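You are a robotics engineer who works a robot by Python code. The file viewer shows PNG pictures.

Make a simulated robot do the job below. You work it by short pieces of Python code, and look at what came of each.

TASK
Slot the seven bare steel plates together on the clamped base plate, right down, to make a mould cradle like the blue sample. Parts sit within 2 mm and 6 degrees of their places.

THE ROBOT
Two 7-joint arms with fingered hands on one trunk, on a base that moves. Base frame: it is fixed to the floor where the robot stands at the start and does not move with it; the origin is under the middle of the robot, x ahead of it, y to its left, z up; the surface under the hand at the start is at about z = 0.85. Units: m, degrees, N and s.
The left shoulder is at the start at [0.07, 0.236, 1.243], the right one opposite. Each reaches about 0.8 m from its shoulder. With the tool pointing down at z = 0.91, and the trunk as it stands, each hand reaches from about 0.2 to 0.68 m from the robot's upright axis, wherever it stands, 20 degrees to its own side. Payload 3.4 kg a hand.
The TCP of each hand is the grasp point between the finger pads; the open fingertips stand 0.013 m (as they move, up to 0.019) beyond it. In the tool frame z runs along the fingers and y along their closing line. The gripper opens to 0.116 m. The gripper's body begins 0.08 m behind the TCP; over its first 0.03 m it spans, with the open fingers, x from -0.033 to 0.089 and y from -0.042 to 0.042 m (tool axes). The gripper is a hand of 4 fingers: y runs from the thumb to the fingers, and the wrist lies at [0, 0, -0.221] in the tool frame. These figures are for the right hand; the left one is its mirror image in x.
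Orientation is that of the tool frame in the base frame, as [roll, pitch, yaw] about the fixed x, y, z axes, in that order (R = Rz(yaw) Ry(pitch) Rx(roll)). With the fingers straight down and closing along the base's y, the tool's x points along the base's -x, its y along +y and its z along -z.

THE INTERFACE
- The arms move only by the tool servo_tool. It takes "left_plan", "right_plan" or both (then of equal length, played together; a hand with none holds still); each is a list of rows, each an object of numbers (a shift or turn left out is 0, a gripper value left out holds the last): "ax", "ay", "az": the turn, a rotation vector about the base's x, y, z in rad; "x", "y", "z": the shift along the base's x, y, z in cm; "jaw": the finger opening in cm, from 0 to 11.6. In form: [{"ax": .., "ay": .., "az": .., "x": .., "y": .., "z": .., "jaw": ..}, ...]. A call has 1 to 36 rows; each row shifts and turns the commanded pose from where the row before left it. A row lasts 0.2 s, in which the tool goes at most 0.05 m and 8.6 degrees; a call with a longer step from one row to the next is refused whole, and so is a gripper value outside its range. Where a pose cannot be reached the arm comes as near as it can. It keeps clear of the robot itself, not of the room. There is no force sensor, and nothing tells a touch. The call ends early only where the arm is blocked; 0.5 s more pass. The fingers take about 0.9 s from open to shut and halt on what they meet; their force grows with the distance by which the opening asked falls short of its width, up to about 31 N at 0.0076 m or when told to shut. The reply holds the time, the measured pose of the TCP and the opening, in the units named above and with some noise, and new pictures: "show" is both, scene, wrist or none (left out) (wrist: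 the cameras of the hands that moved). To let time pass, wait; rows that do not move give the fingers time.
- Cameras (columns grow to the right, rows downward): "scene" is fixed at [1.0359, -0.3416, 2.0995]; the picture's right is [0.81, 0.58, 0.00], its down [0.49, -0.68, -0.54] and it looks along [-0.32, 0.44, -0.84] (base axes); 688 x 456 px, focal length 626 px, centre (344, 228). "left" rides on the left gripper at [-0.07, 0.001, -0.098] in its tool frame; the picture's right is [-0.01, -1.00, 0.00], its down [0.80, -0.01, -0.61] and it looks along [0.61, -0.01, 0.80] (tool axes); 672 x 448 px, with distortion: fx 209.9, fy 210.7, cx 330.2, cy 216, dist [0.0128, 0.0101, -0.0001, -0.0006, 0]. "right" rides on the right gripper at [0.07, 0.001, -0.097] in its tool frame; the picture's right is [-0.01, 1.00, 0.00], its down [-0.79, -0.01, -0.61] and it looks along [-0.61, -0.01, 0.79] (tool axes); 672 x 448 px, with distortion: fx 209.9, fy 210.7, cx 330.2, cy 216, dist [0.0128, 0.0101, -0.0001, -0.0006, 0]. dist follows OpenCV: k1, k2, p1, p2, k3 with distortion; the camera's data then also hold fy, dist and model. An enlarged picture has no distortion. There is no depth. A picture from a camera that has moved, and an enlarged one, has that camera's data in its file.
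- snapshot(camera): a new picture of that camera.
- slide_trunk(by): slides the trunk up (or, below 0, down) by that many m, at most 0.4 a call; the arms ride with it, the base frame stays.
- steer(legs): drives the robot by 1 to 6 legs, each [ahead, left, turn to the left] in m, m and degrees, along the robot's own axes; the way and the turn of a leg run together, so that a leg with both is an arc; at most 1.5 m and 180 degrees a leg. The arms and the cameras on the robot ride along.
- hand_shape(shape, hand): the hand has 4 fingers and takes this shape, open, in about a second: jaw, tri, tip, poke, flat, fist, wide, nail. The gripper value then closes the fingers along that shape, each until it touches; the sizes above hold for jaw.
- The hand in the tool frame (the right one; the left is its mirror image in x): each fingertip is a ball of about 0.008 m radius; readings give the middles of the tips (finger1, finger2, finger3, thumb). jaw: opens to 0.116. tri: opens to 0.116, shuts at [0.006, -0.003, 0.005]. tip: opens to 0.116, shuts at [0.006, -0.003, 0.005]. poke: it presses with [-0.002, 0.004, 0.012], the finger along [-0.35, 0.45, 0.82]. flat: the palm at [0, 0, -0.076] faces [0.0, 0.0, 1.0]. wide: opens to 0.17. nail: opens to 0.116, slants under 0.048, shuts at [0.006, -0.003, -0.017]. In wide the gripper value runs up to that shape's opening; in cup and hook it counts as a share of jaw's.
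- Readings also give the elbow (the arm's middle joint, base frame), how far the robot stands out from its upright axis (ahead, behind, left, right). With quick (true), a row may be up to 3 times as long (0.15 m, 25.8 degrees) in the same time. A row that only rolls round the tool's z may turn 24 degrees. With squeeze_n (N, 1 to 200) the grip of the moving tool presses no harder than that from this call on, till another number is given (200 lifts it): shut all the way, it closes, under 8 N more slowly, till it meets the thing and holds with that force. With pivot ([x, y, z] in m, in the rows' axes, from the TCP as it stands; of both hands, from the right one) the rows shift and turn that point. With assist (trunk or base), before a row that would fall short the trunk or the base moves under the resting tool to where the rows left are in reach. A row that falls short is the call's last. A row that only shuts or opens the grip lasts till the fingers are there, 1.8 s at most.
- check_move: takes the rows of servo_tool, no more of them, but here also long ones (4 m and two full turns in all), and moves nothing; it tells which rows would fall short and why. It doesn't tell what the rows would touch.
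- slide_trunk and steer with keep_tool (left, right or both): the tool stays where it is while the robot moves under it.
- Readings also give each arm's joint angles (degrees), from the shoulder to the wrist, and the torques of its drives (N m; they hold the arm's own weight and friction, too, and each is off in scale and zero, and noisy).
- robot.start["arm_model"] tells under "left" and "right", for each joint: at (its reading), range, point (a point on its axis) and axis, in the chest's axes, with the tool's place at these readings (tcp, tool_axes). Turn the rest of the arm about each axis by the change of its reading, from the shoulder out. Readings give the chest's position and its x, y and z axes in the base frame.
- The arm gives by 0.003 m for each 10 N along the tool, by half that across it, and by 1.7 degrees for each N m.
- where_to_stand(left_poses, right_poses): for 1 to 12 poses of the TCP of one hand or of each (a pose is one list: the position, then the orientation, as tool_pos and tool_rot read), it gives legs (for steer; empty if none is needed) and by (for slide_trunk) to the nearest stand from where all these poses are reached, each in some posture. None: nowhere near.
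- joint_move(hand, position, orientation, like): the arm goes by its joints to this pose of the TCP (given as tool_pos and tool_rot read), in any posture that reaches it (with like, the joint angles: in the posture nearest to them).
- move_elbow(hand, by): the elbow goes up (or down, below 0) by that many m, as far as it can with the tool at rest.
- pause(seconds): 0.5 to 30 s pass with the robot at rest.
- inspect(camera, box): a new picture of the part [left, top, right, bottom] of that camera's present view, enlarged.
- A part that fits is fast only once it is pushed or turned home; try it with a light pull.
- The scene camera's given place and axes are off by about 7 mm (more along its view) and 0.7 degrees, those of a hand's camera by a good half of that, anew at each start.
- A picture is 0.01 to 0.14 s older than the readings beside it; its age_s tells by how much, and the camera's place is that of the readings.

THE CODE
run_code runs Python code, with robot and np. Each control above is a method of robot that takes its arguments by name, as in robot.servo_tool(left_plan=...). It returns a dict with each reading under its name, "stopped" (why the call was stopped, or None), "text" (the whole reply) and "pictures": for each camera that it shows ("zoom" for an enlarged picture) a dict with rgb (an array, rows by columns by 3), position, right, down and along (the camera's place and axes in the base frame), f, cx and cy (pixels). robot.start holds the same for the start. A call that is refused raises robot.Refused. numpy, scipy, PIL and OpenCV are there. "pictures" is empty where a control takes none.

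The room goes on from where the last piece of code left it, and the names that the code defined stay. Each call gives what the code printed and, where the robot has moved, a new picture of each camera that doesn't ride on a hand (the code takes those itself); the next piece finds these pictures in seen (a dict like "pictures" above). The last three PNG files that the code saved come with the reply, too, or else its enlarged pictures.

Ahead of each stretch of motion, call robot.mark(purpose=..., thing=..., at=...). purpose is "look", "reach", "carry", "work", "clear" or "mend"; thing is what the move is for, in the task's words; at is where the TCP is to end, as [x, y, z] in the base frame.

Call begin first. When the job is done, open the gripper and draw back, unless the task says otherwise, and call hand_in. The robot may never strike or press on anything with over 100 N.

Request:
begin()

```text
The code runs in /workdir/runs/start0.
time_s: 0.0
left_tool_pos: [0.3575, 0.2034, 1.0906]
left_tool_rot: [-180.0, -0.2, 180.0]
left_gripper_width: 0.1158
left_shape: jaw
left_fingertips: [[-0.0179, 0.0662, 0.0055], [0.0195, 0.0663, 0.0047], [0.0191, -0.0661, 0.0054], [-0.0186, -0.0655, 0.0048]]
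left_joint angles: [76.2, 60.9, -60.5, 130.6, -83.8, 107.5, -21.0]
left_joint torques: [9.72, 1.29, 5.53, -0.12, -0.04, -0.04, 0.02]
left_elbow: [0.2258, 0.4625, 1.2211]
right_tool_pos: [0.5583, -0.1111, 1.1468]
right_tool_rot: [-179.9, -0.2, -180.0]
right_gripper_width: 0.116
right_shape: jaw
right_fingertips: [[0.0188, 0.0656, 0.0045], [-0.0183, 0.0655, 0.0053], [-0.0197, -0.0658, 0.0052], [0.0187, -0.0657, 0.0049]]
right_joint angles: [93.1, 18.7, -69.9, 65.6, -96.3, 110.3, 136.3]
right_joint torques: [18.96, -0.78, 5.94, 1.14, 0.07, 0.1, 0.0]
right_elbow: [0.3365, -0.2962, 1.2713]
trunk travel left (down, up): [-0.75, 0.19]
robot x, y, heading: [0.0002, 0.0024, 0.0]
stands out: [0.609, 0.263, 0.533, 0.373]
chest position: [0.0048, 0.0008, 1.2437]
chest axes: [[1.0, 0.0, -0.003], [0.0, 1.0, -0.0006], [0.003, 0.0006, 1.0]]
at 0 s; pictures: scene
```

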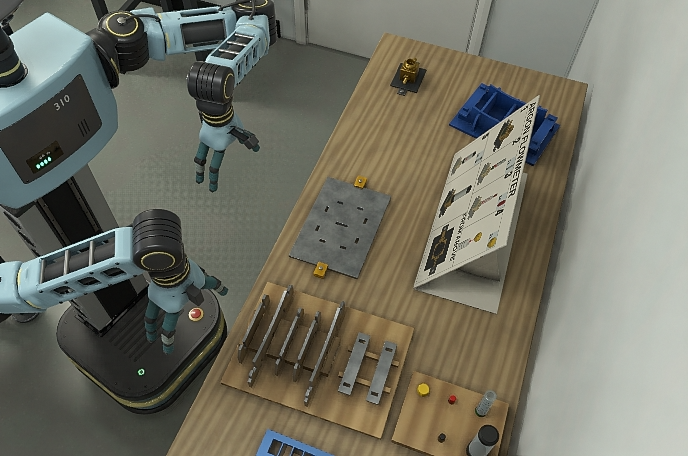

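```python
from PIL import Image
import cv2
print(robot.start.keys())
print({k:v for k,v in robot.start['pictures']['scene'].items() if k!='rgb'})
print(robot.start['arm_model'])
def save(p,name):
    Image.fromarray(p['rgb']).save(name)
Z={}
for n,b in dict(base=[270,165,410,290],rack=[215,270,420,440],sample=[440,70,570,175]).items():
    r=robot.inspect(camera='scene',box=b)
    Z[n]=r['pictures']['zoom']
    print(n,{k:v for k,v in Z[n].items() if k!='rgb'},Z[n]['rgb'].shape)
    save(Z[n],n+'.png')
```

```text
dict_keys(['stopped', 'text', 'time_s', 'left_tool_pos', 'left_tool_rot', 'left_gripper_width', 'left_shape', 'left_fingertips', 'left_joint angles', 'left_joint torques', 'left_elbow', 'right_tool_pos', 'right_tool_rot', 'right_gripper_width', 'right_shape', 'right_fingertips', 'right_joint angles', 'right_joint torques', 'right_elbow', 'trunk travel left (down, up)', 'robot x, y, heading', 'stands out', 'chest position', 'chest axes', 'pictures', 'arm_model'])
{'position': array([ 1.0359, -0.3416,  2.0995]), 'right': array([0.8135, 0.5816, 0.    ]), 'down': array([ 0.4877, -0.6822, -0.5448]), 'along': array([-0.3168,  0.4432, -0.8386]), 'f': 626.4, 'cx': 344.0, 'cy': 228.0, 'age_s': 0.027}
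{'left': {'at': [76.16, 60.86, -60.47, 130.64, -83.78, 107.48, -20.98], 'range': [[-66.0, 170.0], [-23.0, 147.0], [-147.0, 147.0], [2.0, 144.0], [-164.0, 164.0], [-115.0, 115.0], [-172.0, 172.0]], 'point': [[0.0663, 0.1684, 0.0004], [0.0663, 0.2353, 0.0004], [0.1051, 0.307, -0.009], [0.2202, 0.4621, -0.0223], [0.2795, 0.3867, 0.0101], [0.3498, 0.2029, 0.0723], [0.3501, 0.2029, 0.0173]], 'axis': [[0.0, -1.0, -0.0006], [0.2364, -0.0006, 0.9717], [-0.4731, -0.8735, 0.1145], [0.2127, -0.2394, -0.9473], [-0.3406, 0.8905, -0.3015], [0.9335, 0.3586, 0.0046], [-0.0047, -0.0006, 1.0]], 'slides': [False, False, False, False, False, False, False], 'tcp': [0.3509, 0.203, -0.1491], 'tool_axes': [[-1.0, -0.0005, -0.0047], [-0.0006, 1.0, 0.0006], [0.0047, 0.0006, -1.0]]}, 'right': {'at': [93.11, 18.72, -69.9, 65.6, -96.3, 110.34, 136.29], 'range': [[-66.0, 170.0], [-23.0, 147.0], [-147.0, 147.0], [2.0, 144.0], [-164.0, 164.0], [-115.0, 115.0], [-172.0, 172.0]], 'point': [[0.0663, -0.17, 0.0002], [0.0663, -0.2369, 0.0001], [0.1439, -0.2632, 0.0046], [0.333, -0.2992, 0.0253], [0.4171, -0.2523, 0.0565], [0.5506, -0.1126, 0.1289], [0.5509, -0.1125, 0.0739]], 'axis': [[0.0, -1.0, -0.0006], [0.0572, 0.0006, -0.9984], [0.9455, -0.321, 0.054], [-0.1639, -0.326, 0.9311], [0.6467, 0.6772, 0.3509], [-0.7224, 0.6915, -0.003], [0.0046, 0.0005, -1.0]], 'slides': [False, False, False, False, False, False, False], 'tcp': [0.5516, -0.1124, -0.0925], 'tool_axes': [[-1.0, 0.0006, -0.0046], [0.0006, 1.0, 0.0005], [0.0046, 0.0005, -1.0]]}}
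base {'position': array([ 1.0359, -0.3416,  2.0995]), 'right': array([0.8135, 0.5816, 0.    ]), 'down': array([ 0.4877, -0.6822, -0.5448]), 'along': array([-0.3168,  0.4432, -0.8386]), 'f': 2285.2, 'cx': 358.6, 'cy': 229.8, 'age_s': 0.027} (456, 688, 3)
rack {'position': array([ 1.0359, -0.3416,  2.0995]), 'right': array([0.8135, 0.5816, 0.    ]), 'down': array([ 0.4877, -0.6822, -0.5448]), 'along': array([-0.3168,  0.4432, -0.8386]), 'f': 1680.3, 'cx': 415.1, 'cy': -112.7, 'age_s': 0.027} (456, 688, 3)
sample {'position': array([ 1.0359, -0.3416,  2.0995]), 'right': array([0.8135, 0.5816, 0.    ]), 'down': array([ 0.4877, -0.6822, -0.5448]), 'along': array([-0.3168,  0.4432, -0.8386]), 'f': 2720.5, 'cx': -355.2, 'cy': 686.2, 'age_s': 0.027} (456, 688, 3)
at 0 s; pictures: base.png, rack.png, sample.png
```

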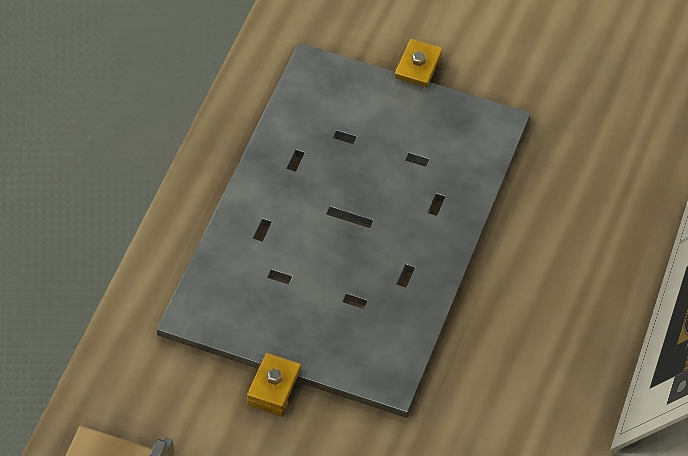

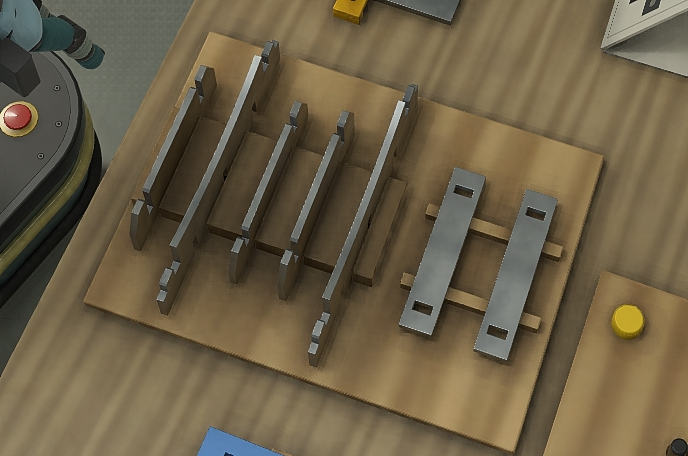

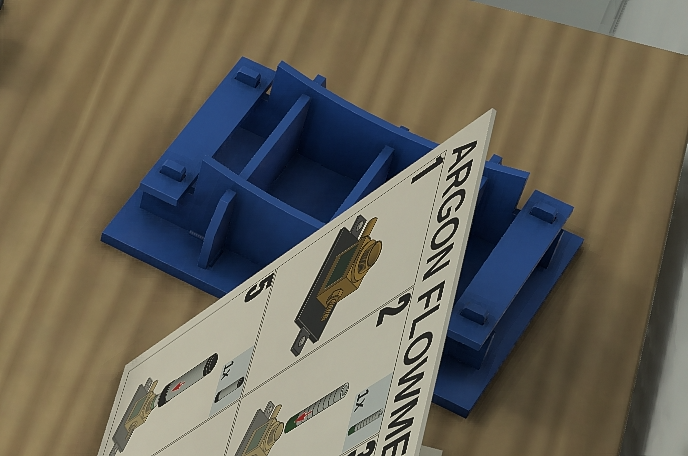

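```python
for c in ['left','right']:
    r=robot.snapshot(camera=c)
    Z[c+'0']=r['pictures'][c]
    print(c,{k:v for k,v in Z[c+'0'].items() if k!='rgb'})
    save(Z[c+'0'],c+'0.png')
```

```text
left {'position': array([0.4272, 0.2059, 1.1884]), 'right': array([ 1.18e-02, -1.00e+00,  6.00e-04]), 'down': array([-0.7947, -0.009 ,  0.607 ]), 'along': array([-0.6069, -0.0076, -0.7947]), 'f': 209.9, 'cx': 330.2, 'cy': 216.0, 'fy': 210.7, 'dist': array([ 0.0128,  0.0101, -0.0001, -0.0006,  0.    ]), 'model': 'radial', 'age_s': 0.043}
right {'position': array([ 0.4889, -0.111 ,  1.2459]), 'right': array([ 0.0106,  1.    , -0.0012]), 'down': array([ 0.7959, -0.0077,  0.6052]), 'along': array([ 0.6052, -0.0074, -0.796 ]), 'f': 209.9, 'cx': 330.2, 'cy': 216.0, 'fy': 210.7, 'dist': array([ 0.0128,  0.0101, -0.0001, -0.0006,  0.    ]), 'model': 'radial', 'age_s': 0.046}
at 0 s; pictures: left0.png, right0.png
```

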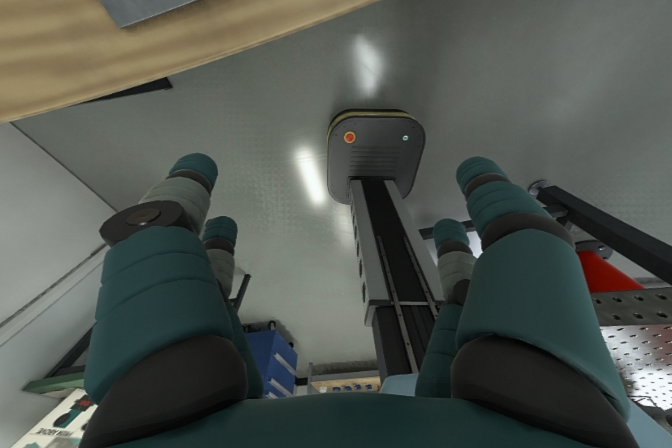

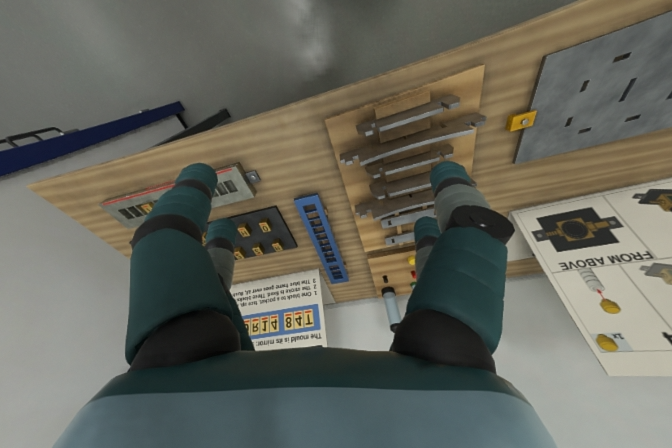

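```python
def ray(p,u,v):
    if 'dist' in p and p['dist'] is not None and np.any(p['dist']):
        K=np.array([[p['f'],0,p['cx']],[0,p.get('fy',p['f']),p['cy']],[0,0,1.]])
        x,y=cv2.undistortPoints(np.array([[[u,v]]],float),K,np.array(p['dist'],float))[0,0]
    else:
        x,y=(u-p['cx'])/p['f'],(v-p['cy'])/p.get('fy',p['f'])
    d=np.array(p['along'])+x*np.array(p['right'])+y*np.array(p['down'])
    return np.array(p['position'],float),d/np.linalg.norm(d)
def onz(p,u,v,z):
    o,d=ray(p,u,v); return o+d*(z-o[2])/d[2]
def proj(p,P):
    P=np.atleast_2d(P)-np.array(p['position'])
    X=P@np.array(p['right']);Y=P@np.array(p['down']);W=P@np.array(p['along'])
    x,y=X/W,Y/W
    if 'dist' in p and p['dist'] is not None and np.any(p['dist']):
        k1,k2,p1,p2,k3=p['dist'];r2=x*x+y*y;s=1+k1*r2+k2*r2**2+k3*r2**3
        x,y=x*s+2*p1*x*y+p2*(r2+2*x*x),y*s+p1*(r2+2*y*y)+2*p2*x*y
    return np.stack([p['f']*x+p['cx'],p.get('fy',p['f'])*y+p['cy']],-1)
def tri(obs):
    A=np.zeros((3,3));b=np.zeros(3)
    for p,u,v in obs:
        o,d=ray(p,u,v);M=np.eye(3)-np.outer(d,d);A+=M;b+=M@o
    X=np.linalg.solve(A,b)
    return X,[np.linalg.norm((np.eye(3)-np.outer(ray(p,u,v)[1],ray(p,u,v)[1]))@(X-ray(p,u,v)[0])) for p,u,v in obs]
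np.set_printoptions(precision=4,suppress=True,linewidth=150)
for uv in [(298,43),(530,116),(407,411),(157,330)]:
    print(onz(Z['base'],*uv,0.858))
for uv in [(210,32),(603,156),(514,451),(85,301)]:
    print(onz(Z['rack'],*uv,0.858))
for uv in [(101,238),(466,413),(584,236)]:
    print(onz(Z['sample'],*uv,0.858))
for n,b in dict(r0rack=[320,60,500,260],r0base=[500,10,672,170]).items():
    r=robot.inspect(camera='right',box=b)
    Z[n]=r['pictures']['zoom']
    print(n,{k:v for k,v in Z[n].items() if k!='rgb'},Z[n]['rgb'].shape)
    save(Z[n],n+'.png')
```

```text
[0.4445 0.4144 0.858 ]
[0.6074 0.4552 0.858 ]
[0.6686 0.2236 0.858 ]
[0.5074 0.1794 0.858 ]
[0.5114 0.0979 0.858 ]
[0.8376 0.1937 0.858 ]
[ 0.9079 -0.0395  0.858 ]
[ 0.5808 -0.1361  0.858 ]
[0.6036 0.7412 0.858 ]
[0.8455 0.7469 0.858 ]
[0.8424 0.9139 0.858 ]
r0rack {'position': array([ 0.4889, -0.111 ,  1.2459]), 'right': array([ 0.0106,  1.    , -0.0012]), 'down': array([ 0.7959, -0.0077,  0.6052]), 'along': array([ 0.6052, -0.0074, -0.796 ]), 'f': 475.9, 'cx': 157.2, 'cy': 348.6, 'age_s': 0.046} (448, 672, 3)
r0base {'position': array([ 0.4889, -0.111 ,  1.2459]), 'right': array([ 0.0106,  1.    , -0.0012]), 'down': array([ 0.7959, -0.0077,  0.6052]), 'along': array([ 0.6052, -0.0074, -0.796 ]), 'f': 607.1, 'cx': -311.1, 'cy': 570.3, 'age_s': 0.046} (448, 672, 3)
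at 0 s; pictures: r0rack.png, r0base.png
```

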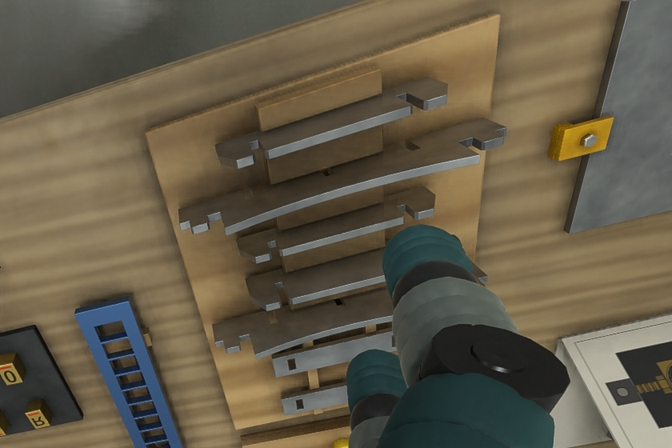

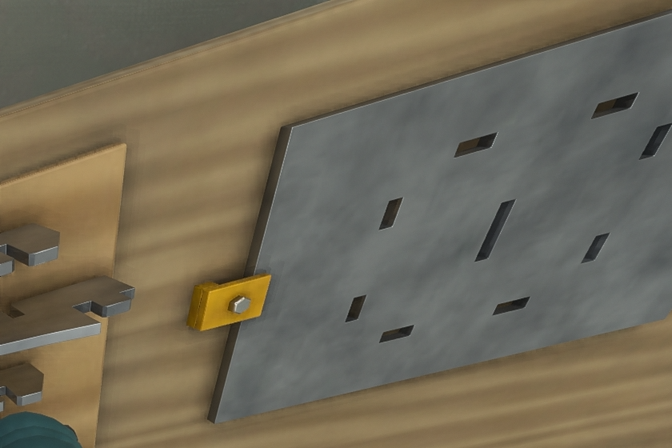

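```python
def zoom(cam,box,name,scale=1.5):
    r=robot.inspect(camera=cam,box=box)
    Z[name]=r['pictures']['zoom']
    im=Z[name]['rgb']
    if scale!=1: im=cv2.resize(im,None,fx=scale,fy=scale,interpolation=cv2.INTER_CUBIC)
    Image.fromarray(im).save(name+'.png')
    return Z[name]
zoom('scene',[225,275,345,355],'s_r1',2)
zoom('scene',[225,335,345,415],'s_r2',2)
zoom('right',[335,85,495,190],'r_r1',2);
```

```text
at 0 s; pictures: s_r1.png, s_r2.png, r_r1.png
```

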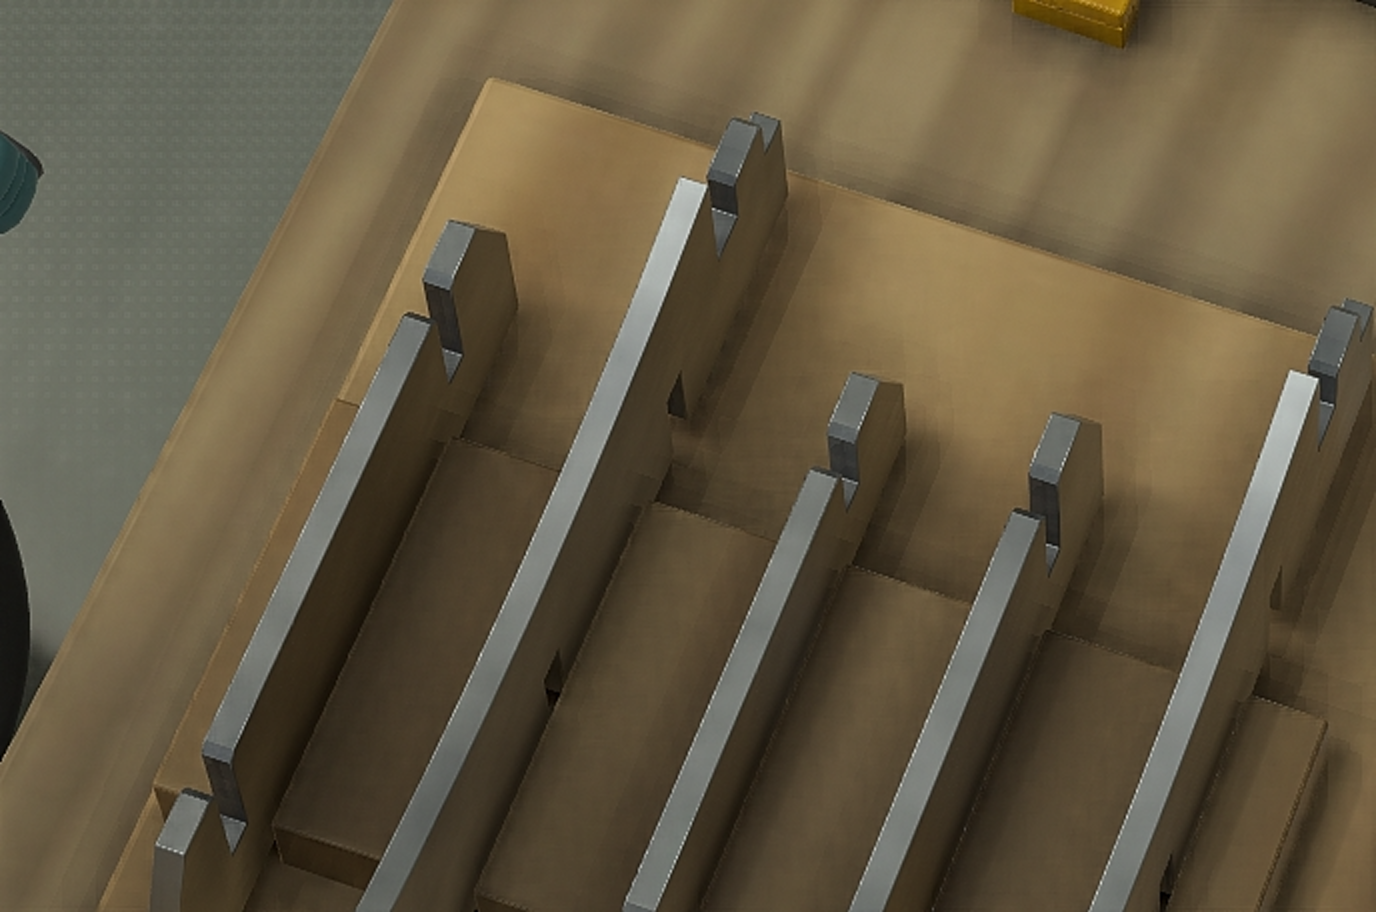

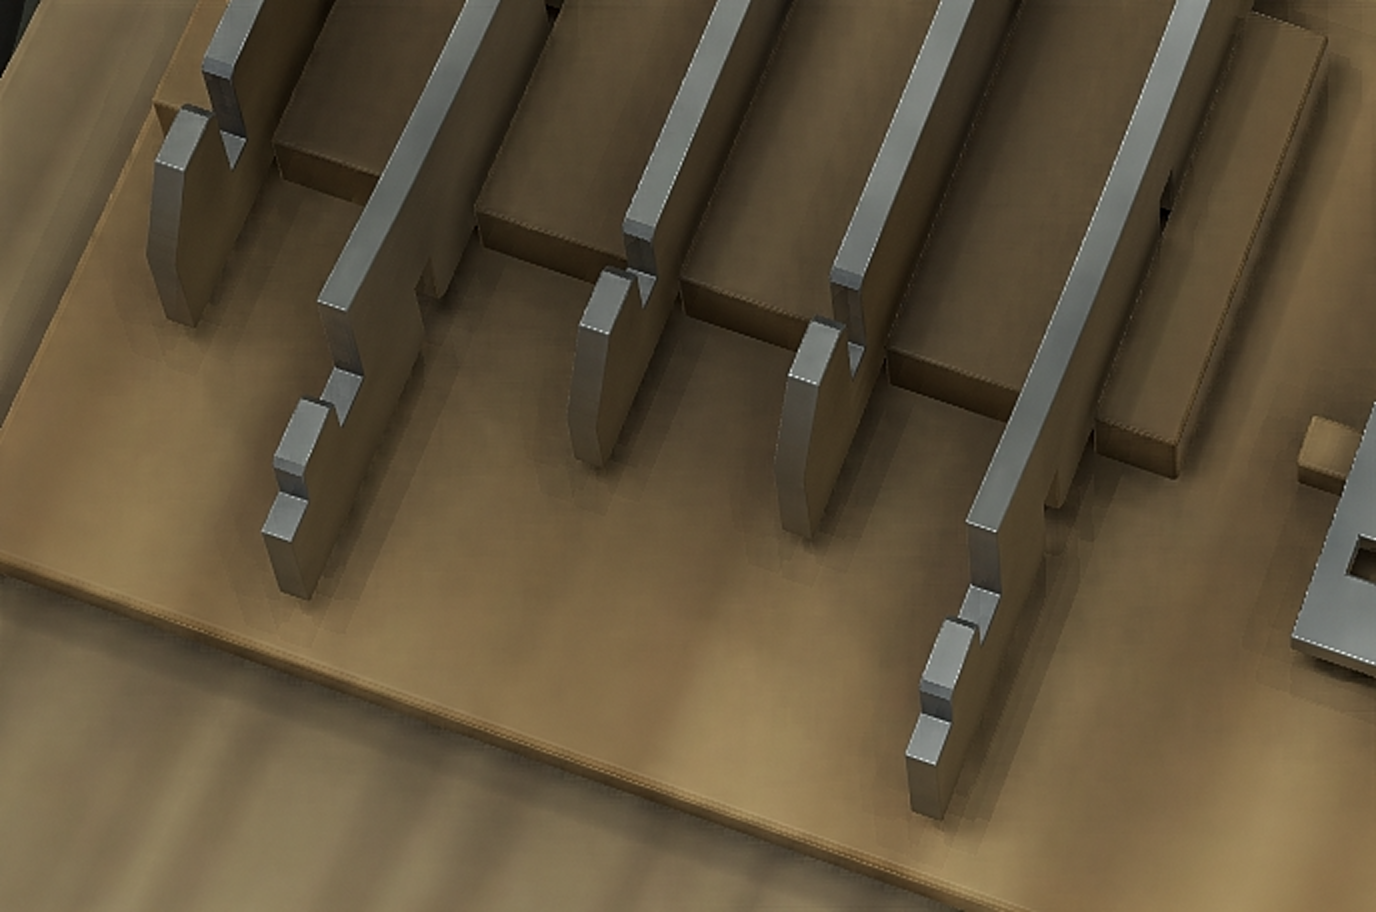

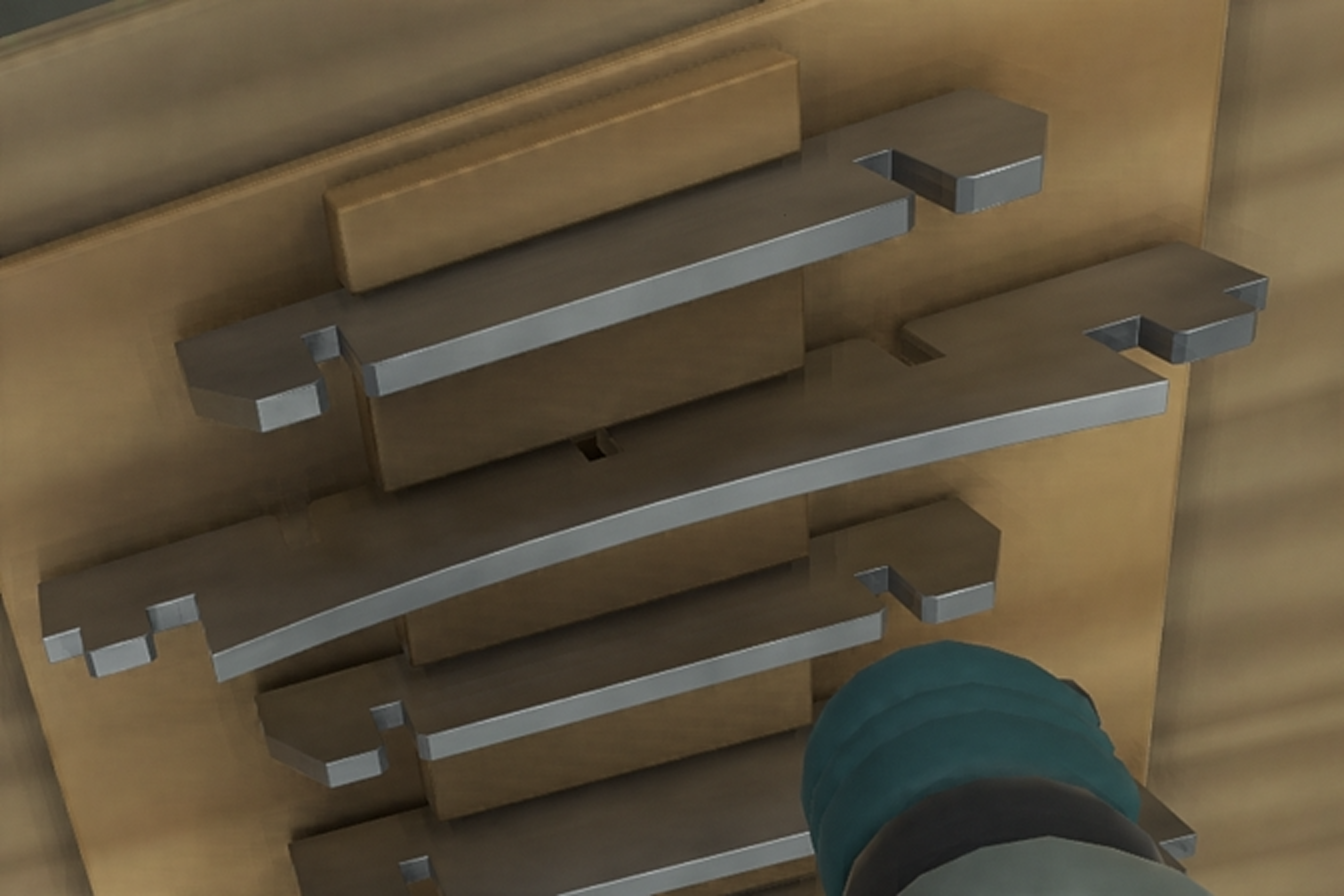

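```python
zoom('scene',[285,190,400,266],'s_b1',2)
zoom('scene',[445,78,560,154],'s_s1',2)
zoom('right',[555,40,672,140],'r_b1',2);
```

```text
at 0 s; pictures: s_b1.png, s_s1.png, r_b1.png
```

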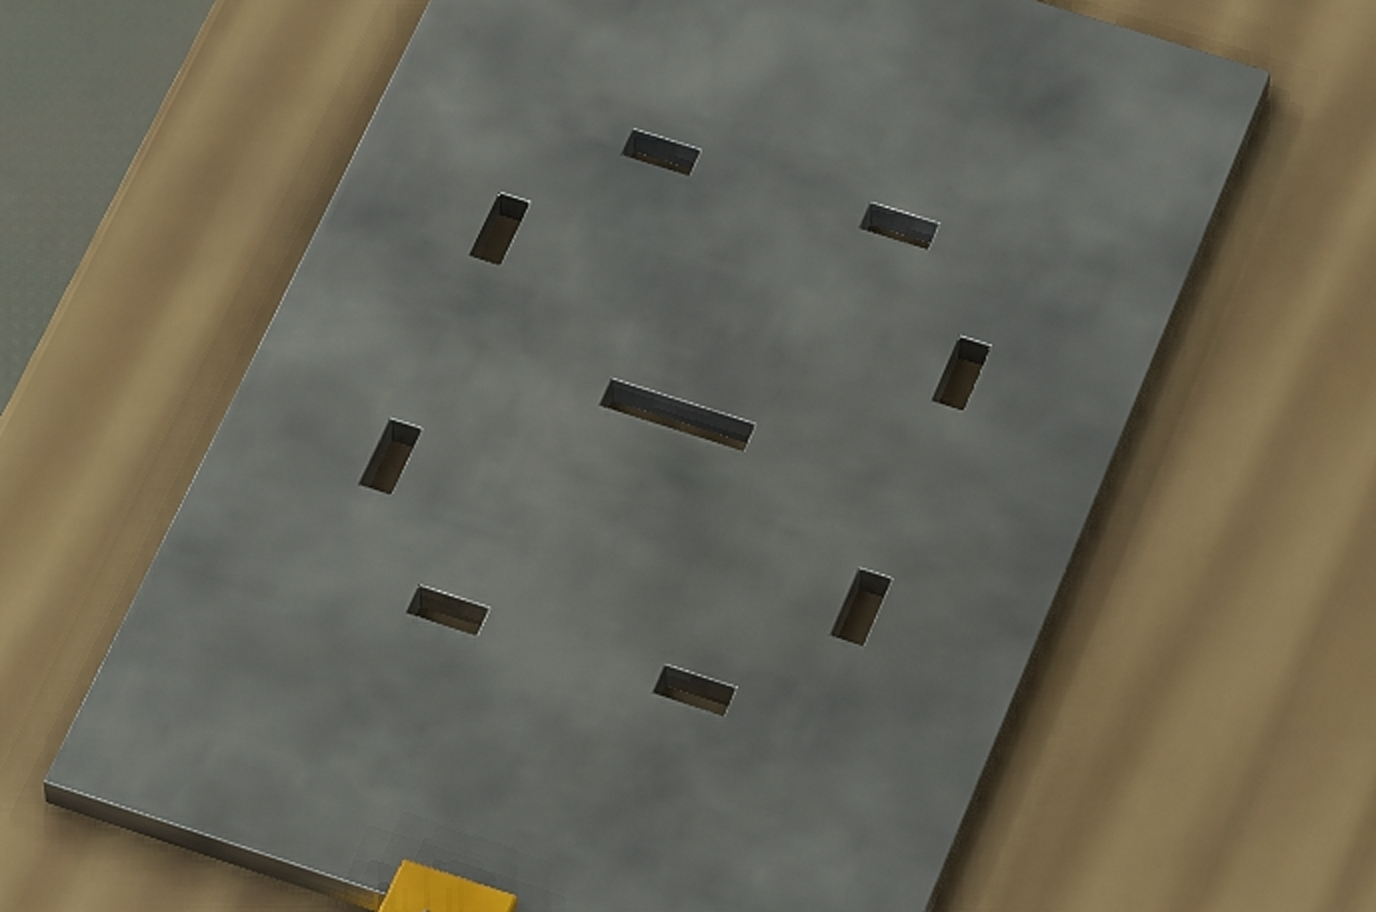

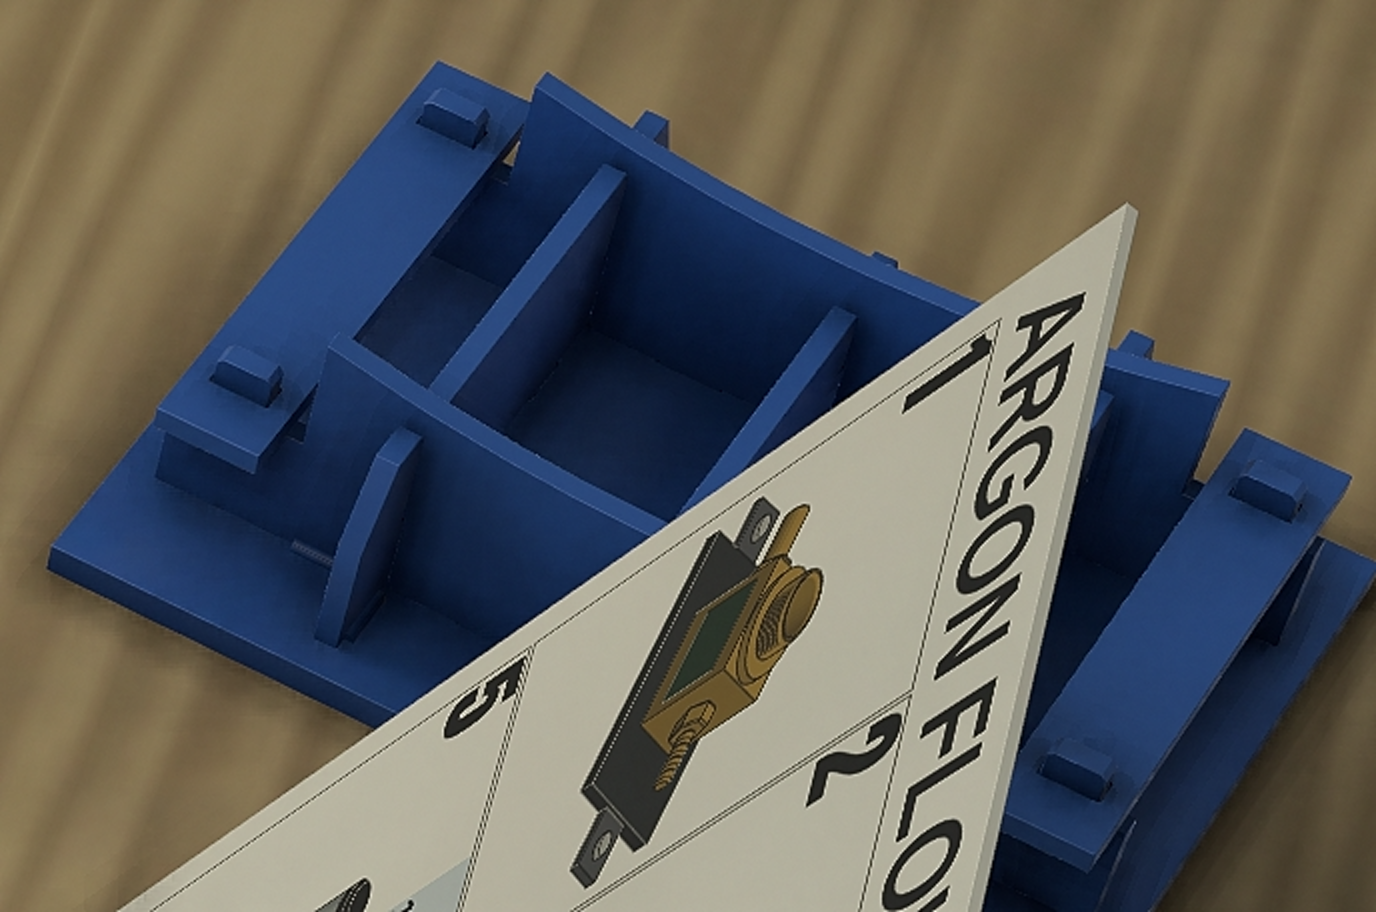

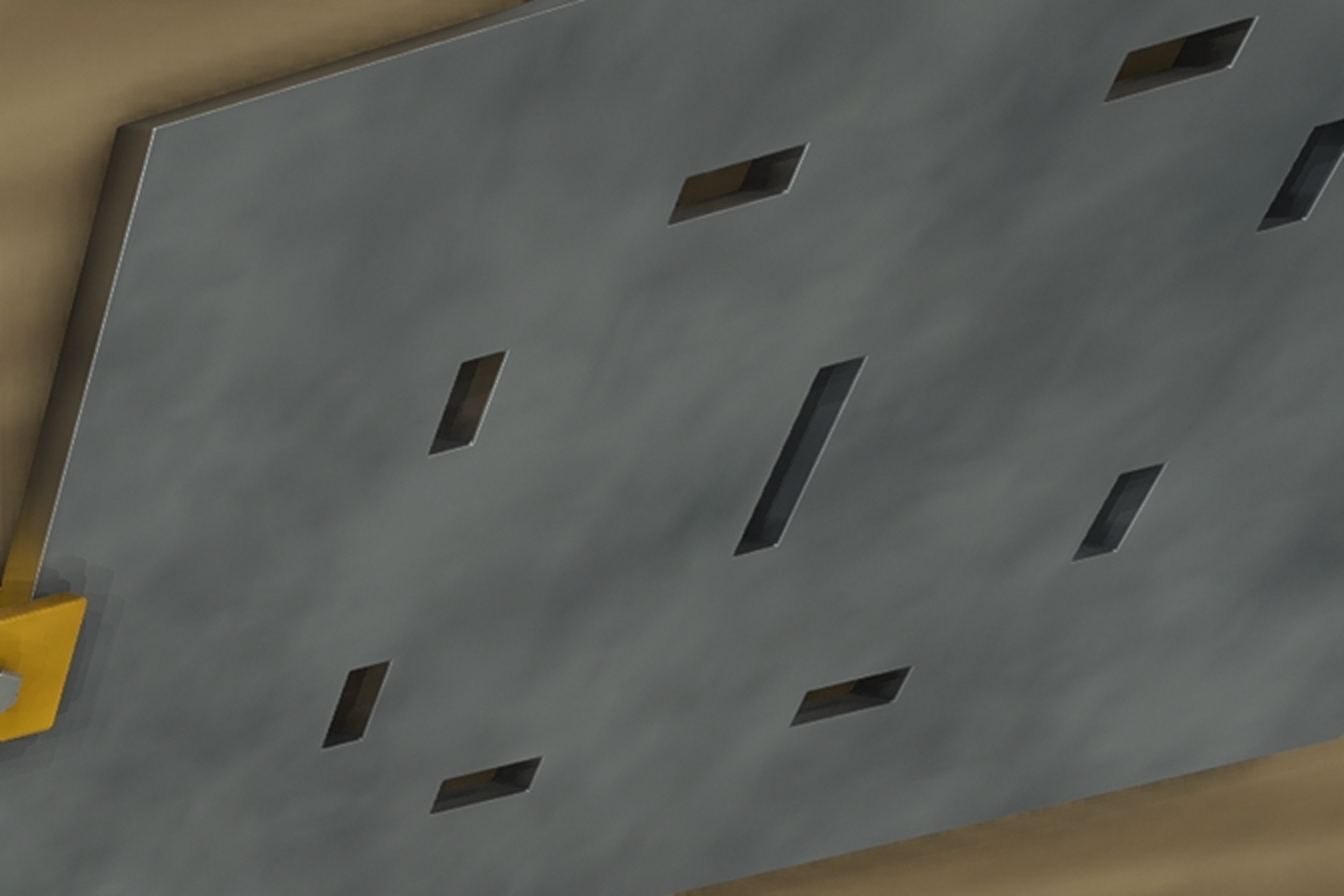

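```python
S=dict(A=[(498,193),(530,202),(499,265),(470,256)],B=[(390,418),(422,427),(390,494),(359,484)],
C=[(960,336),(992,345),(963,410),(933,401)],D=[(860,568),(893,578),(863,646),(831,635)],
E=[(633,129),(701,149),(690,175),(622,154)],F=[(871,203),(940,223),(929,249),(860,228)],
G=[(420,585),(491,607),(478,635),(406,612)],H=[(666,664),(738,687),(726,716),(653,692)],M=[(612,378),(756,424),(744,451),(599,404)])
Rr=dict(B=[(686,177),(808,143),(789,191),(668,225)],A=[(1128,52),(1257,16),(1230,67),(1104,102)],
D=[(442,782),(542,756),(528,789),(430,814)],C=[(806,693),(913,666),(894,700),(790,727)],
G=[(462,363),(508,350),(473,443),(429,455)],H=[(350,672),(391,660),(362,737),(322,748)],
F=[(1120,475),(1166,463),(1116,550),(1072,561)],M=[(820,368),(867,355),(778,545),(733,556)])
for k in Rr:
    r=Rr[k]; r=[r[1],r[2],r[3],r[0]]
    P=[tri([(Z['s_b1'],s[0]/2,s[1]/2),(Z['r_b1'],q[0]/2,q[1]/2)]) for s,q in zip(S[k],r)]
    X=np.array([p[0] for p in P])
    print(k,X.mean(0),np.mean([p[1] for p in P]),[round(np.linalg.norm(X[i]-X[(i+1)%4])*1000,1) for i in range(4)])
print()
def t2(a,ua,b,ub): 
    X,e=tri([(Z[a],ua[0]/2,ua[1]/2),(Z[b],ub[0]/2,ub[1]/2)]); return X,round(e[0],4)
print('rib0 +y',t2('s_r1',(402,318),'r_r1',(908,198)),t2('s_r1',(431,324),'r_r1',(908,232)))
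print('rib0 -y',t2('s_r1',(204,741),'r_r1',(378,364)),t2('s_r1',(232,745),'r_r1',(378,395)))
print('L1 +y',t2('s_r1',(680,178),'r_r1',(1166,381)),t2('s_r1',(707,184),'r_r1',(1165,413)))
print('L1 -y',t2('s_r2',(319,300),'r_r1',(214,655)),t2('s_r2',(346,309),'r_r1',(218,682)))
print('rib2 +y',t2('s_r1',(809,472),'r_r1',(882,613)),t2('s_r1',(838,479),'r_r1',(880,638)))
print('rib2 -y',t2('s_r2',(625,220),'r_r1',(429,736)),t2('s_r2',(653,226),'r_r1',(431,760)))
print('board corner',tri([(Z['s_r1'],490/2,78/2),(Z['r0rack'],499,15)]))
print('base corner',t2('s_b1',(45,781),'r_b1',(155,128)),t2('s_b1',(46,802),'r_b1',(117,128)))
```

```text
B [0.513  0.2801 0.8679] 0.008316023445750359 [np.float64(6.6), np.float64(16.4), np.float64(6.6), np.float64(15.9)]
A [0.4983 0.335  0.8689] 0.00826163924331159 [np.float64(6.7), np.float64(16.3), np.float64(6.3), np.float64(15.5)]
D [0.6068 0.3092 0.8626] 0.00879424947755855 [np.float64(6.7), np.float64(16.7), np.float64(6.5), np.float64(16.4)]
C [0.5916 0.3645 0.8638] 0.008788101770533293 [np.float64(6.7), np.float64(16.8), np.float64(6.3), np.float64(16.2)]
G [0.543  0.26   0.8655] 0.008521316337839688 [np.float64(14.6), np.float64(6.7), np.float64(14.8), np.float64(6.8)]
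H [0.5918 0.275  0.8627] 0.008737315861141851 [np.float64(14.7), np.float64(6.8), np.float64(14.9), np.float64(7.0)]
F [0.5616 0.3852 0.8651] 0.008707992180019981 [np.float64(14.6), np.float64(6.6), np.float64(14.5), np.float64(6.5)]
M [0.5522 0.3224 0.8656] 0.008583793463489038 [np.float64(30.3), np.float64(6.6), np.float64(30.4), np.float64(6.8)]

rib0 +y (array([0.5514, 0.0378, 0.9168]), np.float64(0.0082)) (array([0.5565, 0.0397, 0.9166]), np.float64(0.0079))
rib0 -y (array([ 0.5765, -0.0452,  0.9105]), np.float64(0.0078)) (array([ 0.5815, -0.044 ,  0.9118]), np.float64(0.007))
L1 +y (array([0.5785, 0.0852, 0.9283]), np.float64(0.0079)) (array([0.5836, 0.0869, 0.9288]), np.float64(0.0078))
L1 -y (array([ 0.6265, -0.071 ,  0.9204]), np.float64(0.0071)) (array([ 0.6316, -0.0699,  0.9214]), np.float64(0.007))
rib2 +y (array([0.6274, 0.0608, 0.9055]), np.float64(0.0084)) (array([0.6327, 0.0625, 0.9052]), np.float64(0.008))
rib2 -y (array([ 0.6533, -0.023 ,  0.9017]), np.float64(0.008)) (array([ 0.6584, -0.0217,  0.9026]), np.float64(0.0076))
board corner (array([0.5092, 0.1039, 0.8643]), [np.float64(0.008329600016927959), np.float64(0.008329600016927848)])
base corner (array([0.5041, 0.1838, 0.8668]), np.float64(0.0084)) (array([0.5042, 0.1833, 0.8597]), np.float64(0.0085))
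at 0 s; pictures: none, as the robot has not moved
```

```python
sc=robot.start['pictures']['scene']
print('estop',tri([(sc,196,314),(Z['left0'],349,137)]))
print('led',tri([(sc,141,372),(Z['left0'],405,138)]))
for uv in [(330,125),(345,110),(400,109),(424,128),(420,180),(329,180)]:
    print('base outline',onz(Z['left0'],*uv,0.2),onz(Z['left0'],*uv,0.0))
print('table edge',[onz(sc,*uv,0.85) for uv in [(384,33),(168,455),(587,84)]])
print('table edge L',[onz(Z['left0'],*uv,0.85) for uv in [(0,123),(378,0)]])
print('leg',[onz(Z['left0'],*uv,0.0) for uv in [(170,80),(172,88)]],[onz(Z['right0'],*uv,0.0) for uv in [(228,110),(230,118)]])
print('poster foot',[onz(sc,*uv,0.85) for uv in [(415,288),(497,312)]])
print('poster',tri([(sc,415,288),(Z['right0'],511,212)]),tri([(sc,508,244),(Z['right0'],600,376)]))
def tiles(cam,box,name,w=None):
    w=w or (112 if cam!='scene' else 115); h=w*(448/672 if cam!='scene' else 456/688)
    x0,y0,x1,y1=box; out=[]
    nx=max(1,int(np.ceil((x1-x0)/(w*0.9))));ny=max(1,int(np.ceil((y1-y0)/(h*0.9))))
    for j in range(ny):
        for i in range(nx):
            l=x0+(x1-x0-w)*(i/(nx-1) if nx>1 else .5);t=y0+(y1-y0-h)*(j/(ny-1) if ny>1 else .5)
            out.append(robot.inspect(camera=cam,box=[float(l),float(t),float(l+w),float(t+h)])['pictures']['zoom'])
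    return out
R=[robot.snapshot(camera='right') for _ in range(12)]
print(np.std([r['right_tool_pos'] for r in R],0),np.mean([r['right_tool_pos'] for r in R],0),[r['right_tool_rot'] for r in R[:6]])
print(np.std([r['pictures']['right']['position'] for r in R],0),np.std([r['pictures']['right']['along'] for r in R],0),[r['time_s'] for r in R])
print(R[0].keys())
```

```text
estop (array([0.1133, 0.1087, 0.1756]), [np.float64(0.008739798944147526), np.float64(0.008739798944147585)])
led (array([ 0.1198, -0.1465,  0.1993]), [np.float64(0.00686404591180825), np.float64(0.006864045911808274)])
base outline [0.1795 0.2032 0.2   ] [0.1294 0.2027 0.    ]
base outline [0.2402 0.1398 0.2   ] [0.2024 0.1264 0.    ]
base outline [ 0.2461 -0.0939  0.2   ] [ 0.2094 -0.1545  0.    ]
base outline [ 0.1706 -0.2176  0.2   ] [ 0.1187 -0.3034  0.    ]
base outline [-0.0863 -0.2706  0.2   ] [-0.1902 -0.367   0.    ]
base outline [-0.0913  0.2055  0.2   ] [-0.1962  0.2054  0.    ]
table edge [array([0.2577, 0.9522, 0.85  ]), array([ 0.5913, -0.3023,  0.85  ]), array([0.8374, 1.1046, 0.85  ])]
table edge L [array([0.3297, 0.6755, 0.85  ]), array([0.4733, 0.1524, 0.85  ])]
leg [array([0.3121, 0.9563, 0.    ]), array([0.2806, 0.9619, 0.    ])] [array([ 0.7198, -0.6626,  0.    ]), array([ 0.7591, -0.6641,  0.    ])]
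poster foot [array([0.7864, 0.2809, 0.85  ]), array([0.9637, 0.3352, 0.85  ])]
poster (array([0.782 , 0.2889, 0.8518]), [np.float64(0.008903908567536836), np.float64(0.008903908567536804)]) (array([0.9289, 0.331 , 1.11  ]), [np.float64(0.001614544216196256), np.float64(0.0016145442161961876)])
Traceback (most recent call last):
  File "code7", line 22, in <module>
    print(np.std([r['right_tool_pos'] for r in R],0),np.mean([r['right_tool_pos'] for r in R],0),[r['right_tool_rot'] for r in R[:6]])
                  ~^^^^^^^^^^^^^^^^^^
KeyError: 'right_tool_pos'
at 0 s; pictures: none, as the robot has not moved
```

```python
print(np.std([r['pictures']['right']['position'] for r in R],0),np.std([r['pictures']['right']['along'] for r in R],0))
print(R[0].keys(),R[0]['text'])
from scipy.spatial.transform import Rotation as Rot
from scipy.optimize import least_squares
AM=robot.start['arm_model']
def fk(h,q):
    m=AM[h];T=np.eye(4);pts=[]
    for i in range(7):
        a=np.array(m['axis'][i]);a=a/np.linalg.norm(a);p=np.array(m['point'][i])
        pts.append(T[:3,:3]@p+T[:3,3])
        Rm=Rot.from_rotvec(a*np.radians(q[i]-m['at'][i])).as_matrix()
        A=np.eye(4);A[:3,:3]=Rm;A[:3,3]=p-Rm@p;T=T@A
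    return T[:3,:3]@np.array(m['tcp'])+T[:3,3],T[:3,:3]@np.array(m['tool_axes']).T,pts
p,Rm,pts=fk('right',AM['right']['at']);print(p,Rm);print(np.linalg.norm(pts[3]-pts[1]),np.linalg.norm(pts[5]-pts[3]))
th=np.radians(15.5);U=np.array([np.cos(th),np.sin(th),0]);V=np.array([-np.sin(th),np.cos(th),0])
def Rdown(xaz):
    a=np.radians(xaz);x=np.array([np.cos(a),np.sin(a),0]);z=np.array([0,0,-1.]);return np.stack([x,np.cross(z,x),z],1)
def rpy(Rm): return [float(v) for v in Rot.from_matrix(Rm).as_euler('xyz',degrees=True)]
def ik(h,P,Rm,q0):
    rg=np.array(AM[h]['range'])
    def f(q):
        p,Rq,_=fk(h,q);return np.r_[(p-P)*100,Rot.from_matrix(Rq@Rm.T).as_rotvec()*20,(q-q0)*0.0005]
    s=least_squares(f,np.clip(q0,rg[:,0]+1,rg[:,1]-1),bounds=(rg[:,0],rg[:,1]));return s.x,np.linalg.norm(s.fun[:6])
def test(u0,v0,hd,dz=0):
    c=u0*U+v0*V+np.array([0,0,1.2437+dz]);Rz=Rot.from_euler('z',hd,degrees=True).as_matrix()
    q=np.array(AM['right']['at'])
    for n,(u,v,z,az) in dict(hover=(0.55,-0.14,1.0,-90),rib0=(0.543,-0.16,0.90,-90),ribp=(0.62,0.21,0.89,0),rib3=(0.663,-0.16,0.90,-90),L4=(0.703,-0.16,0.90,-90),Lp=(0.57,0.157,0.90,-90),st2=(0.81,-0.16,0.87,-90),stp=(0.62,0.25,0.9,0),stp2=(0.62,0.06,0.9,0)).items():
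        P=Rz.T@(u*U+v*V+np.array([0,0,z])-c)
        q,e=ik('right',P,Rz.T@Rdown(az+15.5),q)
        print(n,q.round(0),round(e,2),(Rz@fk('right',q)[2][3]+c).round(2))
test(0.2,0.17,25)
```

```text
[0. 0. 0.] [0. 0. 0.]
dict_keys(['stopped', 'text', 'taken', 'pictures']) taken
[ 0.5516 -0.1124 -0.0925] [[-1.      0.0006  0.0046]
 [ 0.0006  1.      0.0005]
 [-0.0046  0.0005 -1.    ]]
0.2750367611793013 0.30479875327829015
hover [ 82. 104. -88. 138. -93.  85.  44.] 0.0 [ 0.39 -0.23  1.25]
rib0 [  73.  102. -101.  132. -107.   67.   43.] 0.0 [ 0.4  -0.23  1.25]
ribp [  77.   21.  -99.   95. -103.   78.   -4.] 0.0 [0.57 0.07 1.18]
rib3 [ 77.  81. -98. 106. -98.  71.  36.] 0.0 [ 0.48 -0.18  1.22]
L4 [ 78.  74. -97.  96. -95.  72.  32.] 0.0 [ 0.51 -0.16  1.22]
Lp [  74.   34.  -97.  115. -109.   82.   92.] 0.0 [0.57 0.01 1.17]
st2 [ 71.  49. -88.  55. -93.  73.  15.] 0.0 [ 0.56 -0.06  1.18]
stp [  76.   14.  -96.   88. -103.   80.   -4.] 0.0 [0.56 0.11 1.18]
stp2 [  78.   52.  -99.  116. -105.   77.  -14.] 0.0 [ 0.56 -0.07  1.2 ]
at 0 s; pictures: none, as the robot has not moved
```

```python
import time,pickle
def big(cam,box,name=None,w=None):
    T=tiles(cam,box,name,w)
    f=np.median([t['f'] for t in T])
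    xs=[];ys=[]
    for t in T:
        h,w_=t['rgb'].shape[:2]
        xs+=[(0-t['cx'])/t['f']*f,(w_-t['cx'])/t['f']*f];ys+=[(0-t['cy'])/t['f']*f,(h-t['cy'])/t['f']*f]
    x0,y0=np.floor(min(xs)),np.floor(min(ys));W,H=int(max(xs)-x0),int(max(ys)-y0)
    acc=np.zeros((H,W,3),np.float32);ws=np.zeros((H,W),np.float32)
    for t in T:
        h,w_=t['rgb'].shape[:2];s=f/t['f']
        M=np.array([[s,0,(0.5-t['cx'])*s-x0-0.5],[0,s,(0.5-t['cy'])*s-y0-0.5]])
        wt=np.minimum.outer(np.minimum(np.arange(h),h-1-np.arange(h)),np.minimum(np.arange(w_),w_-1-np.arange(w_))).astype(np.float32)
        wt=np.clip(wt-1,0,20)
        wi=cv2.warpAffine(wt,M,(W,H));acc+=cv2.warpAffine(t['rgb'].astype(np.float32),M,(W,H),flags=cv2.INTER_CUBIC,borderMode=cv2.BORDER_REPLICATE)*wi[...,None];ws+=wi
    p={k:np.array(T[0][k],float) for k in ['position','right','down','along']}
    p.update(f=f,cx=-x0-0.5,cy=-y0-0.5,rgb=np.clip(acc/np.maximum(ws,1e-6)[...,None],0,255).astype(np.uint8),cam=cam)
    if name: Z[name]=p; Image.fromarray(p['rgb']).save(name+'.png')
    return p
t0=time.time()
big('scene',[280,170,400,285],'S_base');big('scene',[220,275,420,415],'S_rack')
big('right',[505,15,670,165],'R0_base');big('right',[325,65,495,255],'R0_rack')
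print(time.time()-t0,[(Z[n]['rgb'].shape,Z[n]['f']) for n in ['S_base','S_rack','R0_base','R0_rack']])
```

```text
27.21970534324646 [((689, 718, 3), np.float64(3747.7)), ((837, 1196, 3), np.float64(3747.7)), ((879, 960, 3), np.float64(1268.6)), ((1135, 1018, 3), np.float64(1265.25))]
at 0 s; pictures: S_rack.png, R0_base.png, R0_rack.png
```

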